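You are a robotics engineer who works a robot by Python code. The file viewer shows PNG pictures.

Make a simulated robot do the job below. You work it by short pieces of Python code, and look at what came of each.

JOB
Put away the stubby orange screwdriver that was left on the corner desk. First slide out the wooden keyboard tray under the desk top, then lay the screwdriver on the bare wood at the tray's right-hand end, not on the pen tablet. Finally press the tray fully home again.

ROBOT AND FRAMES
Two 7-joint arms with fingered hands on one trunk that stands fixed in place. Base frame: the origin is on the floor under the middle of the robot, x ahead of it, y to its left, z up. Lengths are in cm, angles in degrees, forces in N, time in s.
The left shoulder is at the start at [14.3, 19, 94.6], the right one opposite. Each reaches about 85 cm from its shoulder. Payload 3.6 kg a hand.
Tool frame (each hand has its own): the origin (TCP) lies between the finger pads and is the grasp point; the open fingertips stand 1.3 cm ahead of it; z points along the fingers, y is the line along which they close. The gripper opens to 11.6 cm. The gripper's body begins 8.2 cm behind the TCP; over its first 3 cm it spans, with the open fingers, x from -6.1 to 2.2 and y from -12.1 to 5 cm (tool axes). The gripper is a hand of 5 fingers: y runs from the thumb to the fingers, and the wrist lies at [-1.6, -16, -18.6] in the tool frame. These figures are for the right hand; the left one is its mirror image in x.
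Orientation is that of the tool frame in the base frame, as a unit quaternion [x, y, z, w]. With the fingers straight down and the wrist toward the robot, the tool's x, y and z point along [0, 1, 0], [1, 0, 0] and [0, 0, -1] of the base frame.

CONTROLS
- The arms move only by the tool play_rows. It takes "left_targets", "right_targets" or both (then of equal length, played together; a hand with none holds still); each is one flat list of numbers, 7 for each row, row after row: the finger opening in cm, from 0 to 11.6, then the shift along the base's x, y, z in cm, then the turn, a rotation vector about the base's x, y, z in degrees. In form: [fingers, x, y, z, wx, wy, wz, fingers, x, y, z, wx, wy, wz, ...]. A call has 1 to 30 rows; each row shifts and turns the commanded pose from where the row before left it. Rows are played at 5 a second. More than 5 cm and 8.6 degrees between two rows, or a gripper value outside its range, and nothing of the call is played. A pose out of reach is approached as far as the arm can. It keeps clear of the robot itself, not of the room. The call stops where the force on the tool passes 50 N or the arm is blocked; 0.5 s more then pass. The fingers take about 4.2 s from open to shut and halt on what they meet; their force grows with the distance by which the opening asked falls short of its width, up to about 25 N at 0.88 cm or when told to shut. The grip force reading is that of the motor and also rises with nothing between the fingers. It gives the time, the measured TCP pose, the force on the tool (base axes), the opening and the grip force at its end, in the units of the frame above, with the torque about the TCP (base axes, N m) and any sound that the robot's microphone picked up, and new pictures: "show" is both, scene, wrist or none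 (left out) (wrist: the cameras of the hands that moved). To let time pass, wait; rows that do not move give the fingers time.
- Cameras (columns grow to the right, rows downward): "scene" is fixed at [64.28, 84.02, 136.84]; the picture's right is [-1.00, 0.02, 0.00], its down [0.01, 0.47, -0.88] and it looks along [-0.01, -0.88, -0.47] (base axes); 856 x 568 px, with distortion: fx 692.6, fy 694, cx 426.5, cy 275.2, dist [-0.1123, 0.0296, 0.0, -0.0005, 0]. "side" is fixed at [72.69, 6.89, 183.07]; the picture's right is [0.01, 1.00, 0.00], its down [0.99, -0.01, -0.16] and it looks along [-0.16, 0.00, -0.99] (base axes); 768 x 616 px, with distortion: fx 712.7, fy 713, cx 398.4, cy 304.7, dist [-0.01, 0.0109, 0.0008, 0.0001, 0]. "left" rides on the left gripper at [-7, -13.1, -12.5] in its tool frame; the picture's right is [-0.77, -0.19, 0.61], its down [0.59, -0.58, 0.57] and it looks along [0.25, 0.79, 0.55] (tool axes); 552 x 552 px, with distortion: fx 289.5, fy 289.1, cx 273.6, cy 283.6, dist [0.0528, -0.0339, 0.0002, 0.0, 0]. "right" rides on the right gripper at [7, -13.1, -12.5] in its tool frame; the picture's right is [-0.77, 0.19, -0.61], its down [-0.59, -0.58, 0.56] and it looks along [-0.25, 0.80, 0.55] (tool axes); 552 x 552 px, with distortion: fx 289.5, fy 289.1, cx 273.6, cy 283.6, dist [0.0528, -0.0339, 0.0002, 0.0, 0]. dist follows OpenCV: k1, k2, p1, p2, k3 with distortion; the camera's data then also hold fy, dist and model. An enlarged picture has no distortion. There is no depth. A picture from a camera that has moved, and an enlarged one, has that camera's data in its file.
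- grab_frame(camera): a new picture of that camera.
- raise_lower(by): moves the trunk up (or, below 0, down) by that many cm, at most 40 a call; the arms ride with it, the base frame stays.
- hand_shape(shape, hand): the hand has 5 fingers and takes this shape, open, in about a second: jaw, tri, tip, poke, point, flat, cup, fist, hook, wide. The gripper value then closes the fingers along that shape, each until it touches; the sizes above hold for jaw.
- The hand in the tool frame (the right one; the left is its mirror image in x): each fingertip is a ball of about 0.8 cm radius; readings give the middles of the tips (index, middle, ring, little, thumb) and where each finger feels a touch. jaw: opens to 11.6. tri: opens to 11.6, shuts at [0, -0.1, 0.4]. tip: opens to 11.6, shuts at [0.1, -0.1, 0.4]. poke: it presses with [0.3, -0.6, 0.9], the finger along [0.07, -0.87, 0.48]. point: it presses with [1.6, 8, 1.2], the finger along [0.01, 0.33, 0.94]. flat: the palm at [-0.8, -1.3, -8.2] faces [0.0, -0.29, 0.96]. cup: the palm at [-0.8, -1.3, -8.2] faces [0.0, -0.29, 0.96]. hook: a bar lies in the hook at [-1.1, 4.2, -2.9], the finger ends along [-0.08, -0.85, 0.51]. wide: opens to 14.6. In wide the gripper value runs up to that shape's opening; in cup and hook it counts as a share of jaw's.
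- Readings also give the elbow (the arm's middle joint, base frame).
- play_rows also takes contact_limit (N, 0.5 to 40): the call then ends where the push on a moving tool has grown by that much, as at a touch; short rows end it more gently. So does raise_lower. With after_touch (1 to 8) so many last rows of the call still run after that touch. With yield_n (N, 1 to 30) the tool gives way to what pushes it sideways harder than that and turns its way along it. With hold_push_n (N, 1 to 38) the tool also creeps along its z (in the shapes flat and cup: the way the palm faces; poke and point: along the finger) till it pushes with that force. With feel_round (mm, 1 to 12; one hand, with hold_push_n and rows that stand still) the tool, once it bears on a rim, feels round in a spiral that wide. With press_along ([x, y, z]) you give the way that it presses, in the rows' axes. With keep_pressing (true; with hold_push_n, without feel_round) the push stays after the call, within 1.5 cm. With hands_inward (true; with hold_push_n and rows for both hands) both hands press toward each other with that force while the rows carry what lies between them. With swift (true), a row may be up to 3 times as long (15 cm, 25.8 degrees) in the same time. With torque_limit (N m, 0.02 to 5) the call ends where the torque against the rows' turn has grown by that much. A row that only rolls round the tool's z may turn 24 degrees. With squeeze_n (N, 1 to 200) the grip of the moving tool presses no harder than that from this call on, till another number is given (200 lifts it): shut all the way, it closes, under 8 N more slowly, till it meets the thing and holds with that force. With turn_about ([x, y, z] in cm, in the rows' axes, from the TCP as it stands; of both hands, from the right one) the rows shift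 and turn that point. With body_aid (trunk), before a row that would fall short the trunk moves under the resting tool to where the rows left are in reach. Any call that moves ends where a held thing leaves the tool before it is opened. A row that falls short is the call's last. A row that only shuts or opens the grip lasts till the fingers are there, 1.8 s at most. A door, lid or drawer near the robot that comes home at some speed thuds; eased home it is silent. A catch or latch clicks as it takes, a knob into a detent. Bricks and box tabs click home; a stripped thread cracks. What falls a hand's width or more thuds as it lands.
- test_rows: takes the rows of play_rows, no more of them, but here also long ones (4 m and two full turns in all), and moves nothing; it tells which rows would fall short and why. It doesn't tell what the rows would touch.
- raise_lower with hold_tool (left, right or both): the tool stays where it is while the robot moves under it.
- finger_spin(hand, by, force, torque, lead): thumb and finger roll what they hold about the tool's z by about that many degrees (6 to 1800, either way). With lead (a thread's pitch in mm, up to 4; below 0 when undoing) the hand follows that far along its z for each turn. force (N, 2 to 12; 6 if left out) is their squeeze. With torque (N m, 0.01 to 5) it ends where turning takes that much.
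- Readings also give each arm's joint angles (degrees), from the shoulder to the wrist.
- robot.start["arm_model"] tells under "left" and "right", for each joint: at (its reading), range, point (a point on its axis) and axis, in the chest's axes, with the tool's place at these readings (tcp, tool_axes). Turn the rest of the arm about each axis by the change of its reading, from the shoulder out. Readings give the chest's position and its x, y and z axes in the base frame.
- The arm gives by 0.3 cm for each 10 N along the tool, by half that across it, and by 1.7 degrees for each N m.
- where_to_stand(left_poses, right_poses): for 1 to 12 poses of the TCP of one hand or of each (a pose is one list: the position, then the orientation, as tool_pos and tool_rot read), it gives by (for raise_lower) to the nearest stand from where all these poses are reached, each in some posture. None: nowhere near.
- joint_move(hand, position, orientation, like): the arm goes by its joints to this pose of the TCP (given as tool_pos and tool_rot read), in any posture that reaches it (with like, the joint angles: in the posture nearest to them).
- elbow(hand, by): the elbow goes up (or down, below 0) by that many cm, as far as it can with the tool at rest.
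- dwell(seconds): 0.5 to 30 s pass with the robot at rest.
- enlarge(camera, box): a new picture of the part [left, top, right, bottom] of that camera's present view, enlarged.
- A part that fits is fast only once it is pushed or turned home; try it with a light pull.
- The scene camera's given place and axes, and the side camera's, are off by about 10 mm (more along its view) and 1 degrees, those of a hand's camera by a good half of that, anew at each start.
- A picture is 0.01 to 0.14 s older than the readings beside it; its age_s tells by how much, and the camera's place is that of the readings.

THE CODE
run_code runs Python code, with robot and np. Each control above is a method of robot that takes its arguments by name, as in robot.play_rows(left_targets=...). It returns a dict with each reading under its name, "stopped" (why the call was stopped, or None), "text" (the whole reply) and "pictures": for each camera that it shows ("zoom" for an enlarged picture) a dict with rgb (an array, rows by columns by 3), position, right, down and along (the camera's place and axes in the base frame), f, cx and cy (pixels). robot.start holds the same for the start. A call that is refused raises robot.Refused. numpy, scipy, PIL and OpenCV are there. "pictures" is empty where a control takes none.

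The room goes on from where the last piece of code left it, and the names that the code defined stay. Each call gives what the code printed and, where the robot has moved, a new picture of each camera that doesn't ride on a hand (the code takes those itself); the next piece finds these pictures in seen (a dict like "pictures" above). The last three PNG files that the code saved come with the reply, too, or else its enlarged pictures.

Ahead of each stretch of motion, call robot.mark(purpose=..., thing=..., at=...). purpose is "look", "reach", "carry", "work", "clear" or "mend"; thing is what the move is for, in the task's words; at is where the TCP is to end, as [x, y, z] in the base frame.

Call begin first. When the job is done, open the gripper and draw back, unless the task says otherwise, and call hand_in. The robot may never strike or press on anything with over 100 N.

Request:
begin()

```text
The code runs in /workdir/runs/start0.
t: 0.0
left_tool_pos: [49.27, 34.12, 111.78]
left_tool_rot: [0.707, 0.707, 0.0, 0.0]
left_force: [0.5, -0.2, -0.1]
left_wrist_torque: [0.01, 0.01, -0.02]
left_grip_width: 11.61
left_gripper_force: 0.1
left_shape: jaw
left_fingertips: [[-0.92, 6.57, 0.53], [1.02, 6.62, 0.51], [2.83, 6.66, -0.01], [4.44, 6.53, -2.03], [-0.02, -6.8, 0.44]]
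left_joint angles: [59.4, 121.2, 9.9, 97.9, 109.7, -86.8, 25.8]
left_elbow: [14.52, 45.91, 110.76]
right_tool_pos: [56.4, -20.35, 113.42]
right_tool_rot: [0.707, 0.707, 0.0, 0.0]
right_force: [-0.5, 0.3, 1.1]
right_wrist_torque: [0.03, -0.04, -0.01]
right_grip_width: 11.6
right_gripper_force: 0.0
right_shape: jaw
right_fingertips: [[0.89, 6.49, 0.54], [-0.96, 6.61, 0.56], [-2.77, 6.63, -0.03], [-4.41, 6.65, -1.95], [-0.03, -6.74, 0.38]]
right_joint angles: [122.7, 74.0, -32.3, 98.0, -101.2, 114.0, -134.3]
right_elbow: [35.1, -38.98, 109.55]
trunk travel left (down, up): [-14.3, 62.0]
chest position: [10.48, 0.08, 95.01]
chest axes: [[0.9369, 0.0, -0.3495], [0.0, 1.0, -0.0001], [0.3495, 0.0001, 0.9369]]
at 0 s; pictures: scene, side
```

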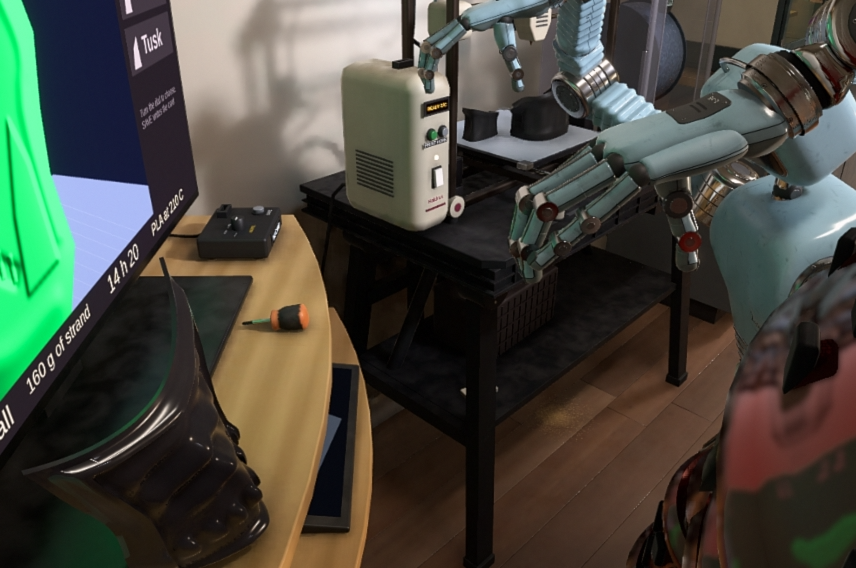

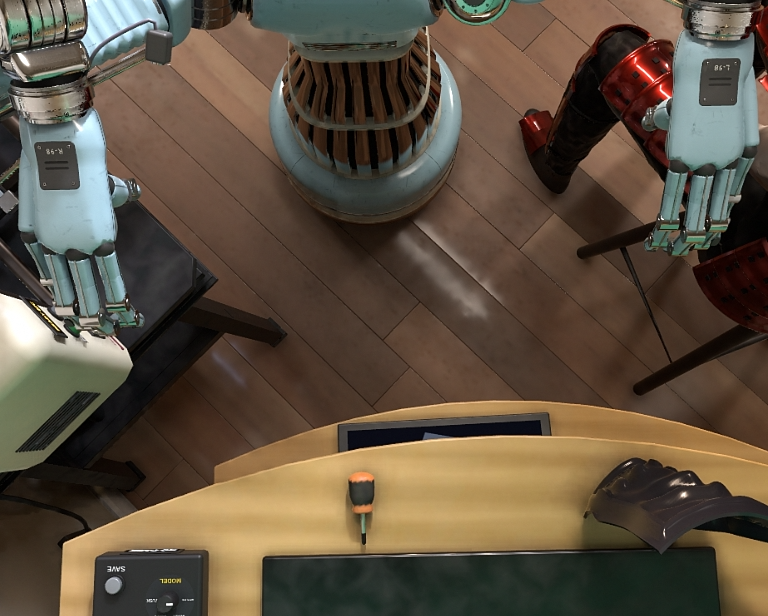

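```python
import cv2, json
from PIL import Image
S=robot.start
print(S.keys())
for k,v in S['pictures'].items():
    print(k,{a:(b if a!='rgb' else b.shape) for a,b in v.items()})
print(S['arm_model'])
P={}
for c in ['scene','side','left','right']:
    r=robot.grab_frame(camera=c)
    P[c]=r['pictures'][c]
Image.fromarray(P['left']['rgb']).save('l.png')
Image.fromarray(P['right']['rgb']).save('r.png')
print({a:(b if a!='rgb' else b.shape) for a,b in P['right'].items()})
```

```text
dict_keys(['stopped', 'text', 't', 'left_tool_pos', 'left_tool_rot', 'left_force', 'left_wrist_torque', 'left_grip_width', 'left_gripper_force', 'left_shape', 'left_fingertips', 'left_joint angles', 'left_elbow', 'right_tool_pos', 'right_tool_rot', 'right_force', 'right_wrist_torque', 'right_grip_width', 'right_gripper_force', 'right_shape', 'right_fingertips', 'right_joint angles', 'right_elbow', 'trunk travel left (down, up)', 'chest position', 'chest axes', 'pictures', 'arm_model'])
scene {'position': array([ 64.28,  84.02, 136.84]), 'right': array([-0.9999,  0.017 ,  0.    ]), 'down': array([ 0.008 ,  0.4713, -0.8819]), 'along': array([-0.015 , -0.8818, -0.4714]), 'f': 692.6, 'cx': 426.5, 'cy': 275.2, 'fy': 694.0, 'dist': array([-0.1123,  0.0296,  0.    , -0.0005,  0.    ]), 'model': 'radial', 'age_s': 0.039, 'rgb': (568, 856, 3)}
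right {'position': array([ 43.23, -13.44, 125.95]), 'right': array([ 0.1878, -0.7685,  0.6116]), 'down': array([-0.5774, -0.5901, -0.5642]), 'along': array([ 0.7945, -0.2472, -0.5547]), 'f': 289.5, 'cx': 273.6, 'cy': 283.6, 'fy': 289.1, 'dist': array([ 0.0528, -0.0339,  0.0002,  0.    ,  0.    ]), 'model': 'radial', 'age_s': 0.039, 'rgb': (552, 552, 3)}
left {'position': array([ 35.97,  27.07, 124.4 ]), 'right': array([-0.1858, -0.769 , -0.6117]), 'down': array([-0.5779,  0.589 , -0.565 ]), 'along': array([ 0.7947,  0.2485, -0.5538]), 'f': 289.5, 'cx': 273.6, 'cy': 283.6, 'fy': 289.1, 'dist': array([ 0.0528, -0.0339,  0.0002,  0.    ,  0.    ]), 'model': 'radial', 'age_s': 0.033, 'rgb': (552, 552, 3)}
side {'position': array([ 72.69,   6.89, 183.07]), 'right': array([0.0075, 1.    , 0.    ]), 'down': array([ 0.9867, -0.0074, -0.1625]), 'along': array([-0.1625,  0.0012, -0.9867]), 'f': 712.7, 'cx': 398.4, 'cy': 304.7, 'fy': 713.0, 'dist': array([-0.01  ,  0.0109,  0.0008,  0.0001,  0.    ]), 'model': 'radial', 'age_s': 0.028, 'rgb': (616, 768, 3)}
{'left': {'at': [59.43, 121.16, 9.9, 97.89, 109.74, -86.79, 25.82], 'range': [[-66.0, 170.0], [-23.0, 147.0], [-147.0, 147.0], [2.0, 144.0], [-164.0, 164.0], [-115.0, 115.0], [-172.0, 172.0]], 'point': [[1.96, 12.45, 0.0], [3.69, 18.96, 0.95], [1.74, 27.3, 4.73], [-1.76, 45.83, 16.12], [1.3, 44.27, 25.15], [8.79, 35.76, 41.12], [13.9, 35.76, 39.1]], 'axis': [[0.0002, -0.9553, -0.2956], [0.5083, -0.2545, 0.8227], [0.208, -0.8908, -0.4041], [0.9106, 0.3272, -0.2524], [-0.3822, 0.4348, -0.8154], [-0.1598, -0.9002, -0.4051], [-0.9301, -0.0001, 0.3673]], 'slides': [False, False, False, False, False, False, False], 'tcp': [30.3, 34.14, 29.26], 'tool_axes': [[-0.0001, 1.0, 0.0], [0.937, 0.0001, 0.3494], [0.3494, 0.0, -0.937]]}, 'right':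 {'at': [122.72, 74.04, -32.29, 98.01, -101.24, 113.99, -134.26], 'range': [[-66.0, 170.0], [-23.0, 147.0], [-147.0, 147.0], [2.0, 144.0], [-164.0, 164.0], [-115.0, 115.0], [-172.0, 172.0]], 'point': [[1.96, -12.47, 0.0], [3.65, -18.36, 2.96], [7.95, -25.03, 7.92], [17.76, -38.95, 21.9], [17.73, -34.75, 30.6], [14.9, -21.94, 45.14], [20.02, -21.93, 43.12]], 'axis': [[-0.0001, -0.9554, 0.2954], [0.5408, -0.2485, -0.8036], [0.4599, -0.7126, 0.5299], [-0.8843, -0.4218, 0.2002], [-0.1442, 0.6544, 0.7423], [-0.2632, 0.6977, -0.6663], [0.9301, 0.0002, -0.3672]], 'slides': [False, False, False, False, False, False, False], 'tcp': [36.42, -20.31, 33.27], 'tool_axes': [[-0.0003, 1.0, -0.0002], [0.937, 0.0004, 0.3495], [0.3495, -0.0001, -0.937]]}}
{'position': array([ 43.23, -13.44, 125.95]), 'right': array([ 0.1878, -0.7685,  0.6116]), 'down': array([-0.5774, -0.5901, -0.5642]), 'along': array([ 0.7945, -0.2472, -0.5547]), 'f': 289.5, 'cx': 273.6, 'cy': 283.6, 'fy': 289.1, 'dist': array([ 0.0528, -0.0339,  0.0002,  0.    ,  0.    ]), 'model': 'radial', 'age_s': 0.039, 'rgb': (552, 552, 3)}
at 0 s; pictures: l.png, r.png
```

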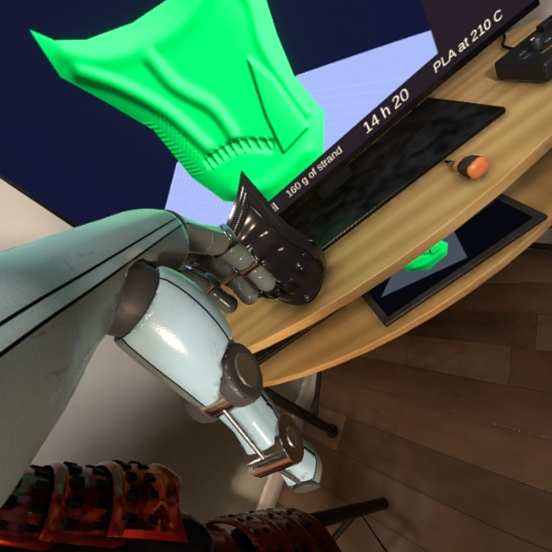

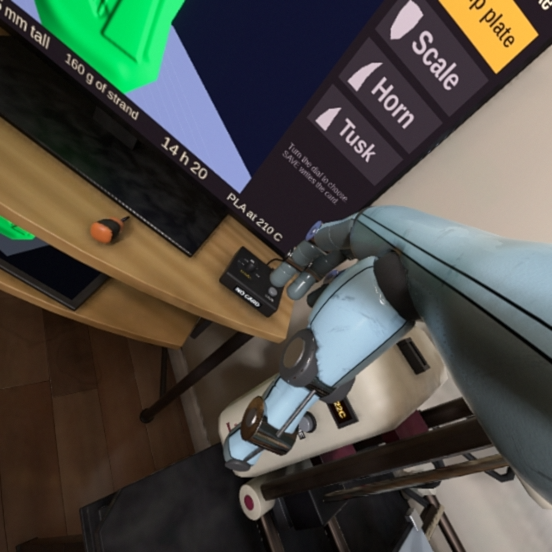

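```python
def ray(p,u,v):
    K=np.array([[p['f'],0,p['cx']],[0,p.get('fy',p['f']),p['cy']],[0,0,1.]])
    d=p.get('dist',None)
    if d is None: d=np.zeros(5)
    x,y=cv2.undistortPoints(np.array([[[u,v]]],float),K,np.array(d,float)).ravel()
    r=np.array(p['right'])*x+np.array(p['down'])*y+np.array(p['along'])
    return np.array(p['position'],float),r/np.linalg.norm(r)
def proj(p,X):
    X=np.atleast_2d(np.array(X,float))-np.array(p['position'])
    c=np.stack([X@np.array(p['right']),X@np.array(p['down']),X@np.array(p['along'])],1)
    K=np.array([[p['f'],0,p['cx']],[0,p.get('fy',p['f']),p['cy']],[0,0,1.]])
    d=p.get('dist',None)
    if d is None: d=np.zeros(5)
    return cv2.projectPoints(c,np.zeros(3),np.zeros(3),K,np.array(d,float))[0].reshape(-1,2)
def tri(*obs):
    A=np.zeros((3,3));b=np.zeros(3);R=[]
    for p,u,v in obs:
        o,d=ray(p,u,v);M=np.eye(3)-np.outer(d,d);A+=M;b+=M@o;R.append((o,M))
    X=np.linalg.solve(A,b)
    return X.round(2),[round(float(np.linalg.norm(M@(X-o))),2) for o,M in R]
def onz(p,u,v,z):
    o,d=ray(p,u,v);return (o+d*(z-o[2])/d[2]).round(2)
def zoom(cam,box,name):
    r=robot.enlarge(camera=cam,box=box);p=r['pictures']['zoom']
    Image.fromarray(p['rgb']).save(name+'.png');print(name,p['rgb'].shape);return p
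Z={}
Z['a']=zoom('side',[190,380,430,580],'a')
Z['b']=zoom('scene',[200,240,400,400],'b')
Z['c']=zoom('right',[50,190,230,370],'c')
```

```text
a (614, 768, 3)
b (569, 856, 3)
c (552, 552, 3)
at 0 s; pictures: a.png, b.png, c.png
```

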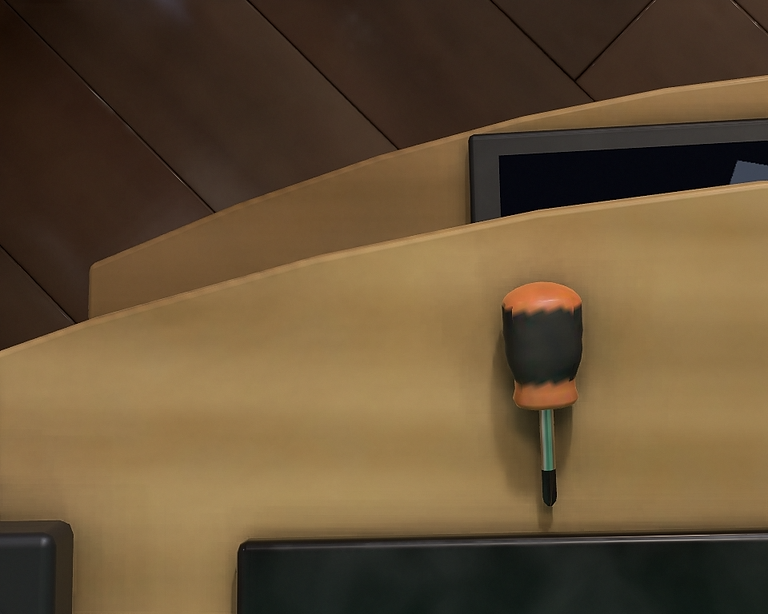

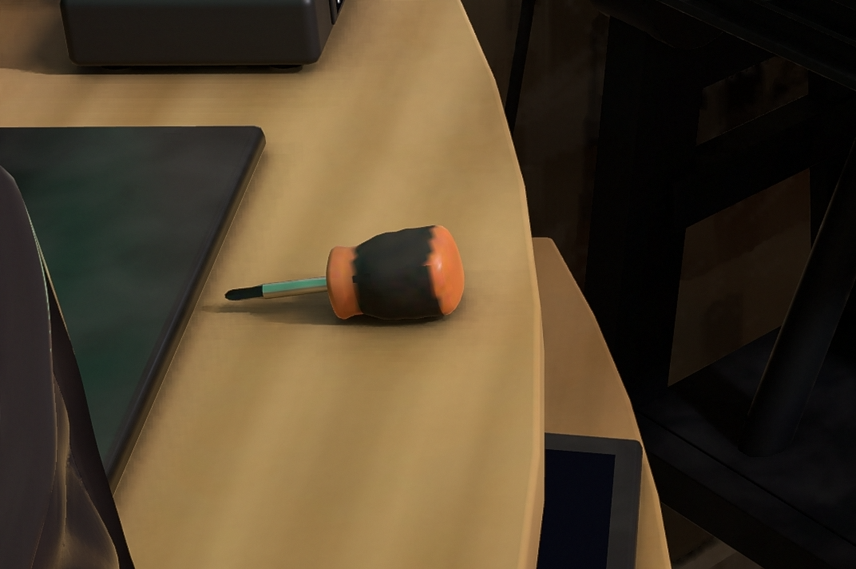

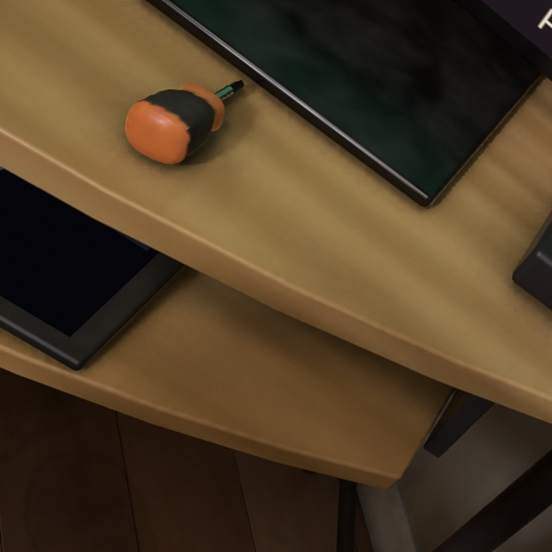

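```python
Z['d']=zoom('left',[372,80,552,260],'d')
Z['e']=zoom('left',[230,190,550,510],'e')
Z['f']=zoom('scene',[230,400,482,568],'f')
a,b,c=Z['a'],Z['b'],Z['c']
print('tip',tri((a,549,505),(b,225,295),(c,243,83)))
print('mat corner',tri((a,241,543),(b,261,129),(c,428,201)))
print('tray corner',tri((a,91,266),(b,552,238),(c,396,478)))
print('tablet corner',tri((a,471,136),(b,641,441),(c,78,365)))
```

```text
d (552, 552, 3)
e (552, 552, 3)
f (569, 856, 3)
tip (array([88.84,  1.73, 85.65]), [0.58, 0.22, 0.75])
mat corner (array([ 90.05, -11.34,  86.  ]), [0.49, 0.12, 0.57])
tray corner (array([ 78.98, -20.74,  74.65]), [0.24, 0.21, 0.32])
tablet corner (array([73.21, -2.26, 75.58]), [0.33, 0.28, 0.58])
at 0 s; pictures: d.png, e.png, f.png
```

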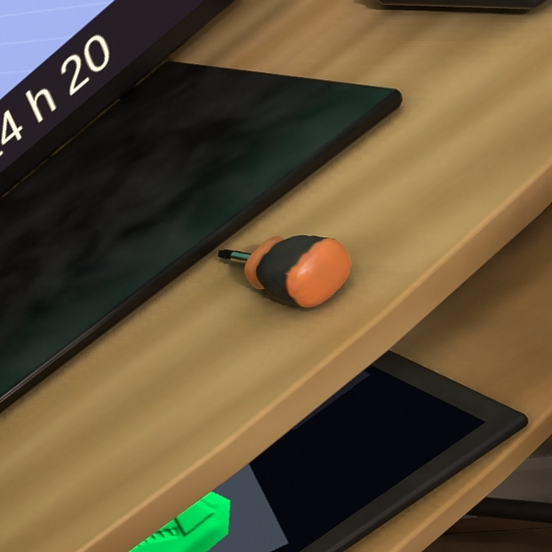

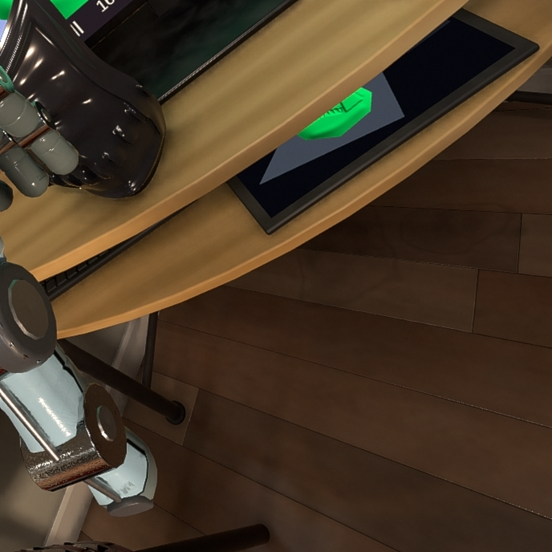

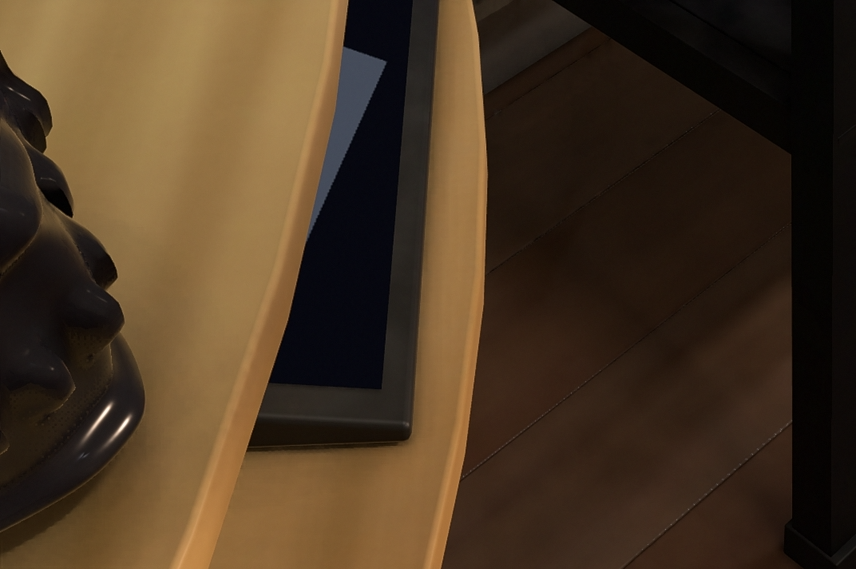

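```python
Z['g']=zoom('side',[400,360,640,552],'g')
Z['h']=zoom('right',[190,210,330,350],'h')
Z['i']=zoom('side',[40,470,220,614],'i')
```

```text
g (614, 768, 3)
h (552, 552, 3)
i (614, 768, 3)
at 0 s; pictures: g.png, h.png, i.png
```

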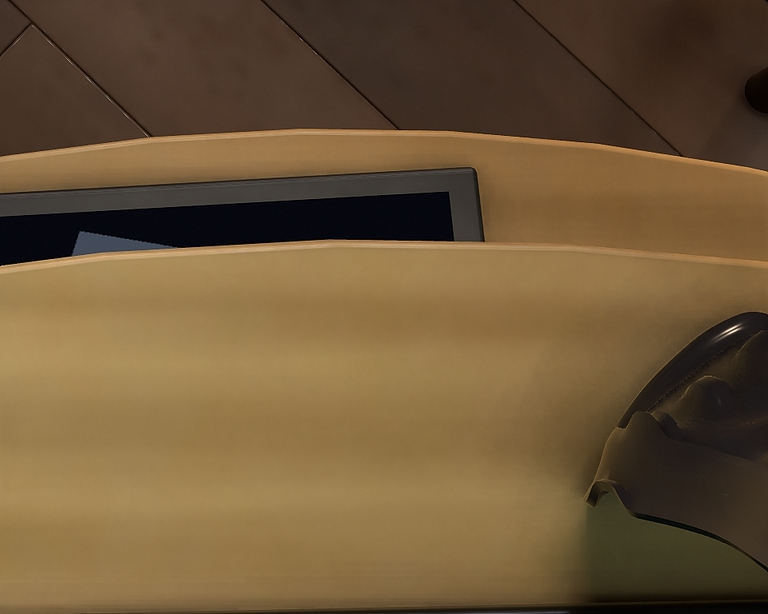

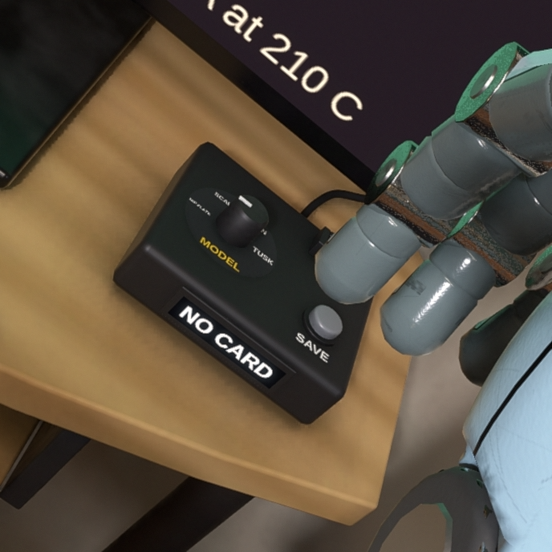

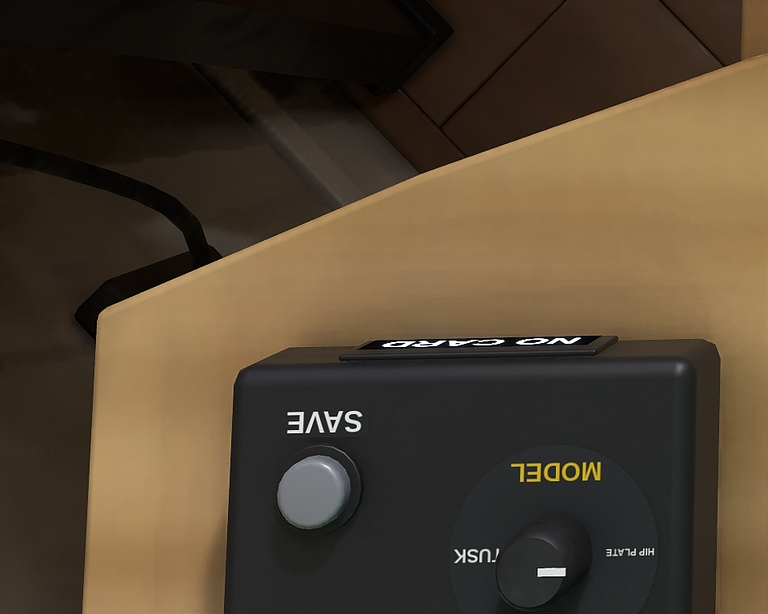

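```python
Z['j']=zoom('scene',[170,180,350,300],'j')
Z['k']=zoom('right',[0,200,240,440],'k')
Z['l']=zoom('side',[528,380,768,572],'l2')
```

```text
j (569, 856, 3)
k (552, 552, 3)
l2 (614, 768, 3)
at 0 s; pictures: j.png, k.png, l2.png
```

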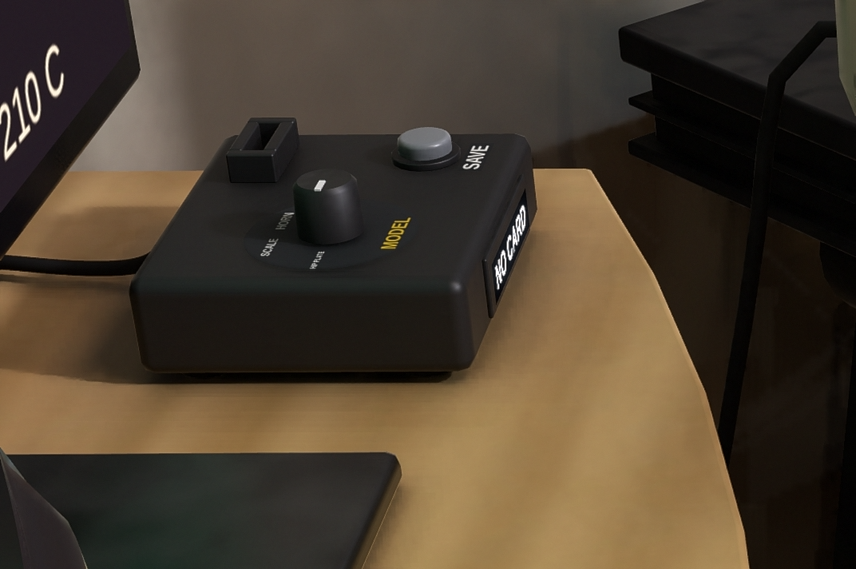

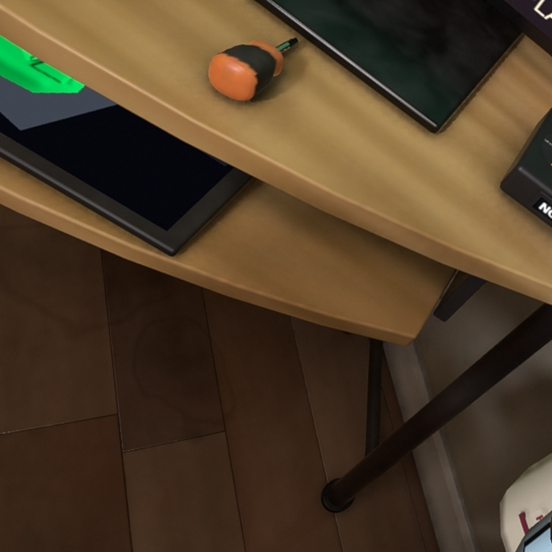

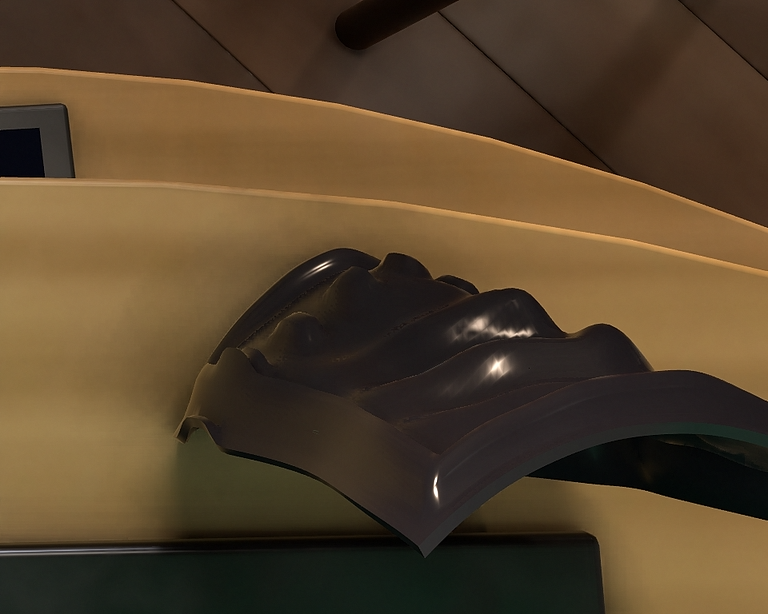

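```python
from scipy.spatial.transform import Rotation as Rot
from scipy.optimize import least_squares
camof=dict(a='side',b='scene',c='right',d='left',e='left',f='scene',g='side',h='right',i='side',j='scene',k='right',l='side')
OBS={
'tip':[('a',549,505),('b',225,295),('c',243,83),('d',219,254)],
'mat':[('a',243,544),('b',259,129),('c',428,199),('d',397,93)],
'trayc':[('a',91,266),('b',552,238),('c',396,478)],
'tabr':[('a',499,155),('b',615,455),('c',71,335),('d',484,422)],
'tabl':[('g',449,192),('f',381,389),('e',272,218)],
'grey':[('g',79,231),('f',387,62),('d',288,543),('k',21,130)],
'save':[('i',312,492),('j',425,138),('h',325,320)],
'mark':[('i',551,573),('j',320,186),('h',245,202)],
'deskc':[('i',99,313),('j',590,169),('h',376,508)],
'spike':[('l',425,556),('SC',162,258),('LE',243,171)],
}
Z['SC']=P['scene'];Z['LE']=P['left'];Z['SI']=P['side'];Z['RI']=P['right']
camof.update(SC='scene',LE='left',SI='side',RI='right')
cams=['scene','side','left','right']
def adj(p,q):
    # correction in camera frame
    B=np.stack([p['right'],p['down'],p['along']],1)
    B2=B@Rot.from_rotvec(np.radians(q[3:])).as_matrix()
    p2=dict(p);p2['position']=np.array(p['position'])+B@q[:3]
    p2['right'],p2['down'],p2['along']=B2.T
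    return p2
def BA(OBS,extra=None):
    names=list(OBS)
    X0=np.array([tri(*[(Z[k],u,v) for k,u,v in OBS[n]])[0] for n in names])
    def res(x):
        q=dict(zip(cams,x[:24].reshape(4,6)));X=x[24:].reshape(-1,3);r=[]
        for n,Xi in zip(names,X):
            for k,u,v in OBS[n]:
                p=adj(Z[k],q[camof[k]]);r+=list((proj(p,Xi)[0]-[u,v])/2.0)
        for cn in cams:
            s=1 if cn in('scene','side') else .55
            r+=list(q[cn]/(s*np.array([.6,.6,1,.6,.6,.6])))
        if extra: r+=list(extra(dict(zip(names,X)),q))
        return np.array(r)
    s=least_squares(res,np.r_[np.zeros(24),X0.ravel()])
    q=dict(zip(cams,s.x[:24].reshape(4,6)));X=dict(zip(names,s.x[24:].reshape(-1,3)))
    print('cost',s.cost)
    for cn in cams:print(cn,q[cn].round(2))
    for n in names:print(n,X[n].round(2))
    return q,X
Q,XP=BA(OBS,lambda X,q:[(X['tabr'][2]-X['tabl'][2])/.05])
A=lambda k:adj(Z[k],Q[camof[k]])
```

```text
cost 9.21281009839871
scene [-0.35 -0.33 -0.11 -0.15 -0.03 -0.23]
side [-0.1  -0.16 -0.43 -0.37  0.1   0.82]
left [ 0.06  0.    0.39  0.02 -0.    0.29]
right [-0.11  0.06 -0.37  0.25 -0.23 -0.65]
tip [89.16  1.78 85.4 ]
mat [ 90.43 -11.3   85.87]
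trayc [ 79.24 -20.93  74.34]
tabr [74.41 -0.91 75.58]
tabl [73.46 27.95 75.58]
grey [74.87 10.63 75.66]
save [ 92.65 -29.56  89.68]
mark [ 94.75 -22.03  91.03]
deskc [ 88.24 -38.47  84.57]
spike [ 86.31  32.08 111.05]
at 0 s; pictures: none, as the robot has not moved
```

```python
zt=74.4;zd=84.6
print('tray edge')
for k,u,v in [('a',91,265),('a',230,207),('a',372,158),('a',518,117),('a',666,88),('g',148,138),('g',298,128),('g',448,131),('g',598,143),('l',338,102),('l',490,138),('l',640,182),('l',767,229)]:
    print(onz(A(k),u,v,zt))
print('desk edge')
for k,u,v in [('i',99,312),('a',0,351),('a',90,319),('a',305,258),('a',535,210),('g',105,254),('g',335,239),('g',570,246),('l',395,202),('l',630,238)]:
    print(onz(A(k),u,v,zd))
print('mat edge',onz(A('a'),243,542,85.87),onz(A('l'),597,533,85.87))
print('desk side',onz(A('i'),98,316,zd),onz(A('i'),83,612,zd),onz(A('j'),590,169,zd),onz(A('j'),70,171,zd))
print('tray side',onz(A('c'),398,478,zt),onz(A('c'),451,390,zt))
# thickness
def vert(p,u,v,xy):
    o,d=ray(p,u,v);t=((np.array(xy)-o[:2])@d[:2])/(d[:2]@d[:2]);return (o+t*d).round(2)
print('tray bottom',vert(A('c'),391,490,XP['trayc'][:2]))
print('desk bottom',vert(A('h'),351,526,XP['deskc'][:2]))
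for n,(k,u,v) in dict(butt=('a',542,282),l=('a',503,335),r=('a',583,335),neck=('a',546,408)).items(): print(n,onz(A(k),u,v,86.3))
print(tri((A('a'),542,283),(A('b'),463,270),(A('c'),152,137),(A('d'),324,276)))
print(tri((A('a'),546,408),(A('b'),330,284)))
Z['m']=zoom('right',[85,205,135,255],'m')
Z['n']=zoom('scene',[230,285,326,349],'n')
Z['o']=zoom('left',[440,142,494,196],'o')
```

```text
tray edge
[ 79.24 -20.95  74.4 ]
[ 76.62 -14.19  74.4 ]
[74.41 -7.24 74.4 ]
[ 7.257e+01 -5.000e-02  7.440e+01]
[71.32  7.27 74.4 ]
[70.63 14.04 74.4 ]
[70.32 21.18 74.4 ]
[70.62 28.29 74.4 ]
[71.34 35.38 74.4 ]
[72.55 42.4  74.4 ]
[74.39 49.46 74.4 ]
[76.59 56.36 74.4 ]
[78.89 62.12 74.4 ]
desk edge
[ 88.21 -38.44  84.6 ]
[ 82.23 -22.28  84.6 ]
[ 80.95 -18.35  84.6 ]
[78.53 -8.9  84.6 ]
[76.67  1.29 84.6 ]
[75.68 11.37 84.6 ]
[75.27 21.22 84.6 ]
[75.78 31.24 84.6 ]
[76.82 41.19 84.6 ]
[78.55 51.08 84.6 ]
mat edge [ 90.28 -11.31  85.87] [90.34 48.04 85.87]
desk side [ 88.33 -38.46  84.6 ] [ 97.13 -38.47  84.6 ] [ 88.23 -38.42  84.6 ] [109.49 -38.36  84.6 ]
tray side [ 79.17 -20.93  74.4 ] [ 87.98 -20.92  74.4 ]
tray bottom [ 79.18 -21.18  72.84]
desk bottom [ 88.2  -38.54  82.3 ]
butt [79.67  1.65 86.3 ]
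l [ 8.187e+01 -6.000e-02  8.630e+01]
r [81.94  3.39 86.3 ]
neck [84.96  1.75 86.3 ]
(array([79.77,  1.66, 86.59]), [0.09, 0.16, 0.16, 0.11])
(array([85.  ,  1.72, 85.86]), [0.02, 0.02])
m (552, 552, 3)
n (569, 856, 3)
o (552, 552, 3)
at 0 s; pictures: m.png, n.png, o.png
```

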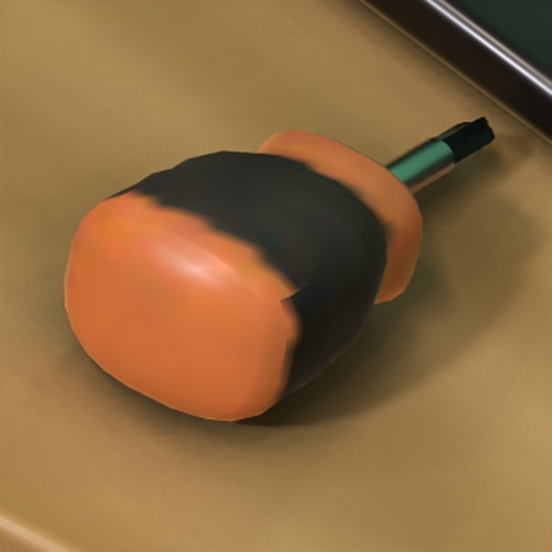

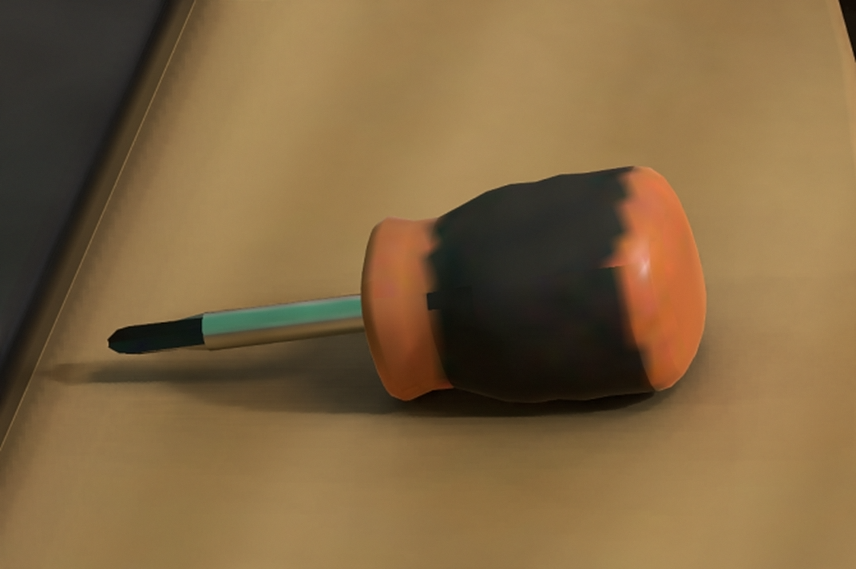

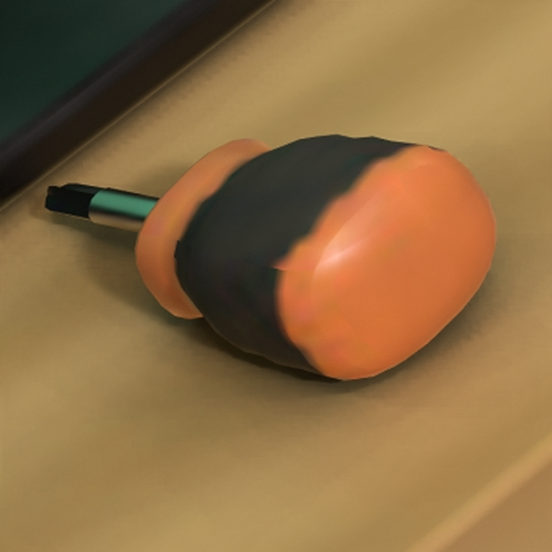

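```python
Z['p']=zoom('side',[0,160,400,480],'p')
Z['q']=zoom('scene',[290,0,770,320],'q')
Z['r']=zoom('side',[368,0,768,400],'r2')
```

```text
p (614, 768, 3)
q (569, 856, 3)
r2 (614, 768, 3)
at 0 s; pictures: p.png, q.png, r2.png
```

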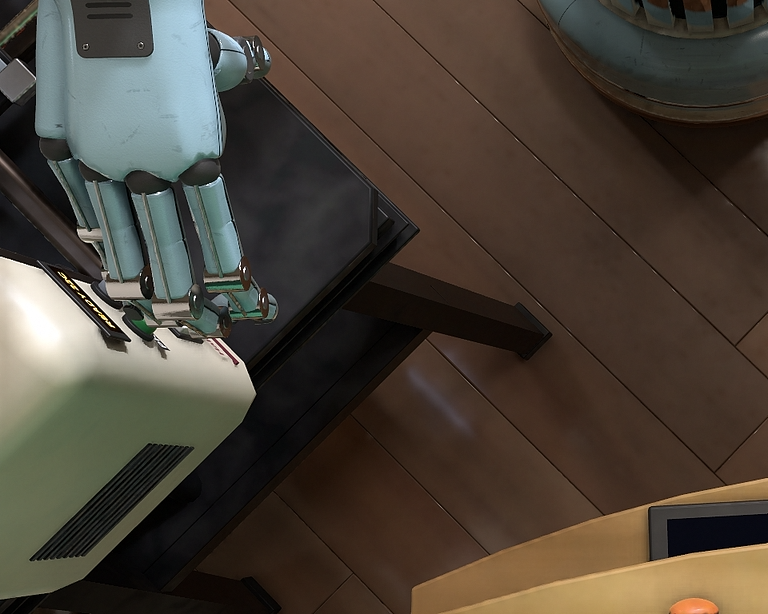

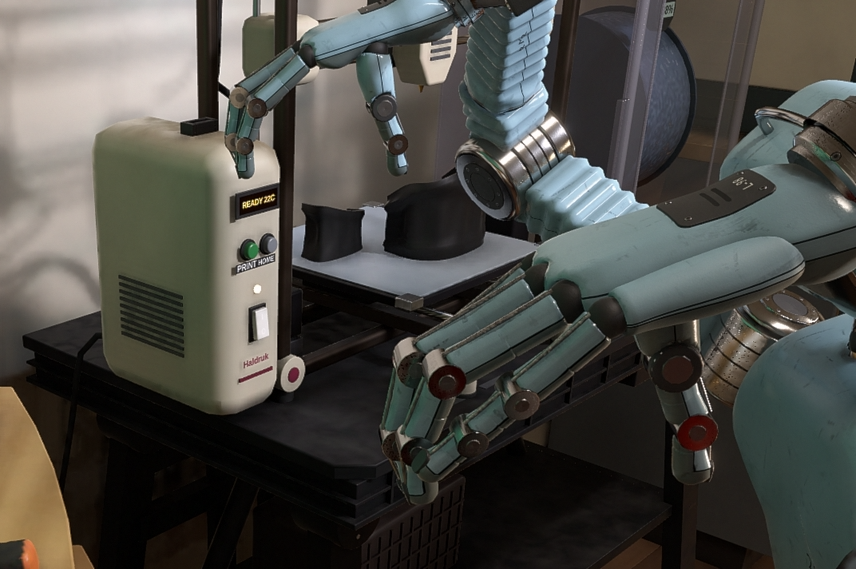

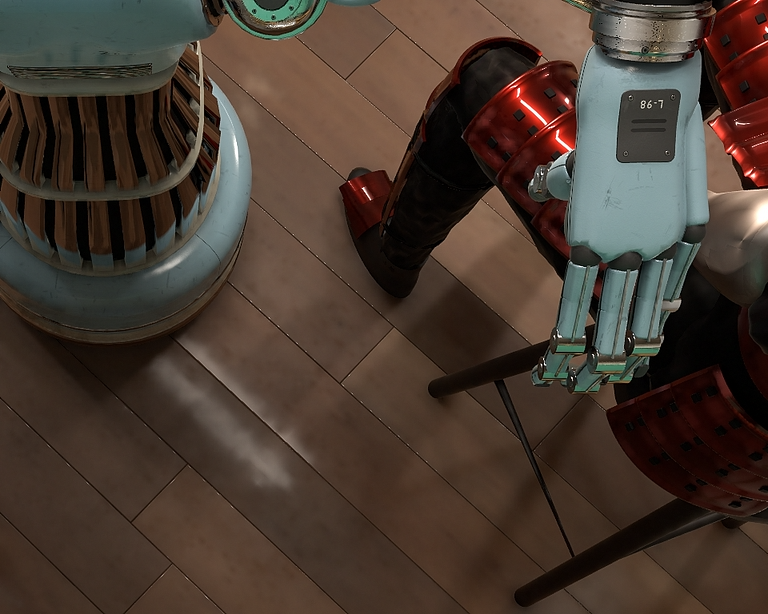

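```python
camof.update(p='side',q='scene',r='side',s='left',t='scene',u='right')
Z['s']=zoom('left',[0,330,420,552],'s')
Z['t']=zoom('scene',[560,200,856,568],'t')
print('table corner',tri((A('p'),419,230),(A('q'),357,530)))
print('table foot',tri((A('p'),548,336),(A('SC'),480,567)),onz(A('p'),550,336,0))
print('printer display',tri((A('p'),85,300),(A('q'),258,202)))
print('printer vent',tri((A('p'),150,445),(A('q'),184,297)),tri((A('p'),30,560),(A('q'),119,275)))
print('stool feet',onz(A('r'),435,388,0),onz(A('r'),522,598,0),'foot',onz(A('r'),400,295,0),onz(A('r'),350,170,0))
for z in (50,60,80,100): print(z,'knee',onz(A('r'),465,130,z),'plate',onz(A('r'),607,410,z),'skin',onz(A('r'),700,250,z),onz(A('r'),710,120,z))
```

```text
s (552, 552, 3)
t (569, 856, 3)
table corner (array([ 51.02, -20.48,  76.27]), [0.11, 0.11])
table foot (array([ 50.84, -21.51,   4.28]), [0.53, 0.53]) [ 50.87 -21.9    0.  ]
printer display (array([ 61.01, -31.4 , 107.2 ]), [0.07, 0.07])
printer vent (array([ 68.62, -31.76,  97.34]), [0.1, 0.1]) (array([ 75.66, -38.8 ,  97.41]), [0.02, 0.02])
stool feet [30.68 55.86  0.  ] [66.88 68.16  0.  ] foot [13.93 50.79  0.  ] [-9.32 43.21  0.  ]
50 knee [ 7.82 48.53 50.  ] plate [45.38 63.78 50.  ] skin [24.8  77.47 50.  ] [ 7.14 80.54 50.  ]
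60 knee [12.67 45.4  60.  ] plate [47.42 59.51 60.  ] skin [28.38 72.18 60.  ] [12.05 75.02 60.  ]
80 knee [22.38 39.15 80.  ] plate [51.5  50.98 80.  ] skin [35.54 61.59 80.  ] [21.85 63.97 80.  ]
100 knee [ 32.08  32.9  100.  ] plate [ 55.57  42.44 100.  ] skin [ 42.7  51.  100. ] [ 31.66  52.92 100.  ]
at 0 s; pictures: s.png, t.png
```

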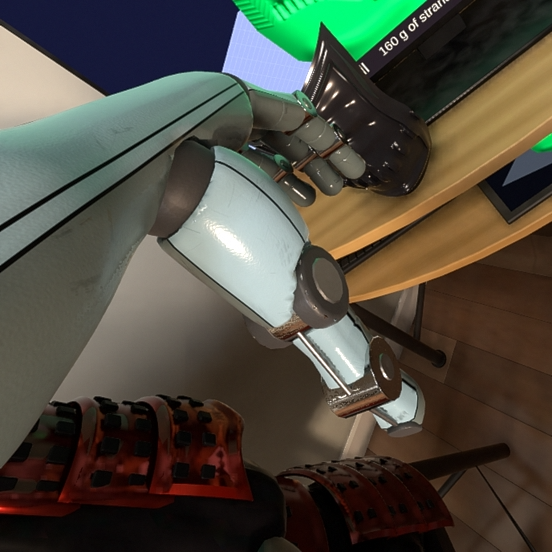

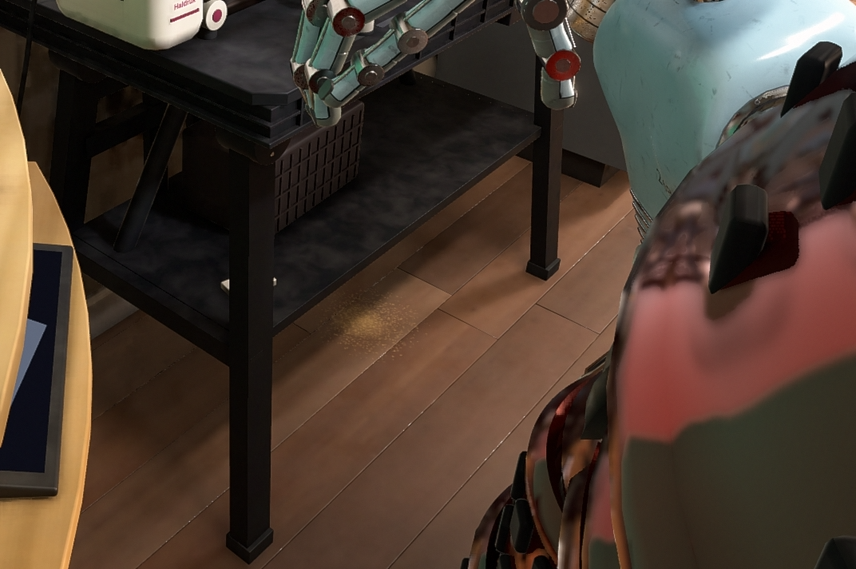

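```python
from scipy.spatial.transform import Slerp
from scipy.interpolate import PchipInterpolator, CubicSpline
R0=Rot.from_quat([.70711,.70711,0,0])
Rz=lambda a:Rot.from_euler('z',a,degrees=True);Ry=lambda a:Rot.from_euler('y',a,degrees=True);Rx=lambda a:Rot.from_euler('x',a,degrees=True)
def Rtray(tilt,yaw): return Rz(yaw)*Ry(-(90-tilt))*R0
def Rsd(t,yaw=0,lean=0): return Rz(yaw)*Rx(lean)*Ry(-t)*Rz(-90)*R0
def rows_from(p0,r0,poses):
    out=[];p=np.array(p0,float);r=r0
    for g,pp,rr in poses:
        out+= [float(g)]+list(map(float,np.array(pp)-p))+list(map(float,np.degrees((rr*r.inv()).as_rotvec())))
        p=np.array(pp,float);r=rr
    return out
def path(p0,r0,g0,wps,v=4.0,w=7.0,ease=True):
    # wps: (g,pos,rot); smooth curve through them
    Ps=np.array([p0]+[x[1] for x in wps],float);Rs=Rot.concatenate([r0]+[x[2] for x in wps]);Gs=[g0]+[x[0] for x in wps]
    d=[max(np.linalg.norm(Ps[i+1]-Ps[i])/v,np.degrees((Rs[i+1]*Rs[i].inv()).magnitude())/w,1e-3) for i in range(len(wps))]
    T=np.r_[0,np.cumsum(d)];f=PchipInterpolator(T,Ps);sl=Slerp(T,Rs)
    n=int(np.ceil(T[-1]))+(2 if ease else 0)
    while True:
        wt=np.ones(n)
        if ease and n>=4: wt[[0,-1]]=.35;wt[[1,-2]]=.75
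        ts=np.minimum(np.cumsum(wt)/wt.sum()*T[-1],T[-1])
        poses=[(np.interp(t,T,Gs),f(t),sl(t)) for t in ts]
        rw=np.array(rows_from(p0,r0,poses)).reshape(-1,7)
        if np.linalg.norm(rw[:,1:4],axis=1).max()<4.9 and np.linalg.norm(rw[:,4:],axis=1).max()<8.4: return [float(x) for x in rw.ravel()]
        n+=1
def cur(r): return np.array(r['left_tool_pos']),Rot.from_quat(r['left_tool_rot'])
def rep(r):
    for k in r:
        if k.startswith('left') or k in('stopped','t','right_tool_pos','right_elbow','chest position') or 'sound' in k: print(k,r[k])
p0,r0=cur(S)
for tilt,yaw in [(10,-20),(15,-20),(15,-10)]:
    Rt=Rtray(tilt,yaw)
    rw=rows_from(p0,r0,[(6,[62,5,82],Rtray(30,yaw)),(6,[69,-7,73.6],Rt),(6,[77.3,-8.5,73.6],Rt),(0,[64,-8.5,73.6],Rt),(0,[52,-8.5,73.6],Rt),(6,[46,-8.5,73.6],Rt),(6,[55,-3,90],Rsd(45,30)),(6,[81,1.7,92],Rsd(30)),(6,[82,1.7,86.5],Rsd(30)),(6,[65,-11,76],Rsd(30))])
    print(tilt,yaw,robot.test_rows(left_targets=rw)['text'])
for t in (15,20,25,30,35):
    print(t,robot.where_to_stand(left_poses=[[82,1.7,86.5]+list(Rsd(t).as_quat())])['text'])
```

```text
10 -20 left hand would fall short: row 1, 2, 3, 4, 5, 6, 7, 8, 9, 10 (row 1: joint 4 at its end (1 is at the shoulder); short by 21.2 cm and 31.0 degrees; another posture of the arm reaches the last pose; with body_aid the robot looks for a place from which the rows are in reach)
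left fingertips at the last pose, as now bent (base frame): [[64.3, -17.6, 75.2], [66.0, -17.6, 76.1], [67.3, -17.6, 77.5], [67.7, -17.6, 80.0], [65.1, -4.3, 75.7]]
15 -20 left hand would fall short: row 1, 2, 3, 4, 5, 6, 7, 8, 9, 10 (row 1: joint 4 at its end (1 is at the shoulder); short by 21.2 cm and 31.0 degrees; another posture of the arm reaches the last pose; with body_aid the robot looks for a place from which the rows are in reach)
left fingertips at the last pose, as now bent (base frame): [[64.3, -17.6, 75.2], [66.0, -17.6, 76.1], [67.3, -17.6, 77.5], [67.7, -17.6, 80.0], [65.1, -4.3, 75.7]]
15 -10 left hand would fall short: row 1, 2, 3, 4, 5, 6, 7, 8, 9, 10 (row 1: joint 4 at its end (1 is at the shoulder); short by 23.6 cm and 33.0 degrees; another posture of the arm reaches the last pose; with body_aid the robot looks for a place from which the rows are in reach)
left fingertips at the last pose, as now bent (base frame): [[64.3, -17.6, 75.2], [66.0, -17.6, 76.1], [67.3, -17.6, 77.5], [67.7, -17.6, 80.0], [65.1, -4.3, 75.7]]
15 by: None
20 by: None
25 by: None
30 by: None
35 by: -10.0
at 0 s; pictures: scene, side
```

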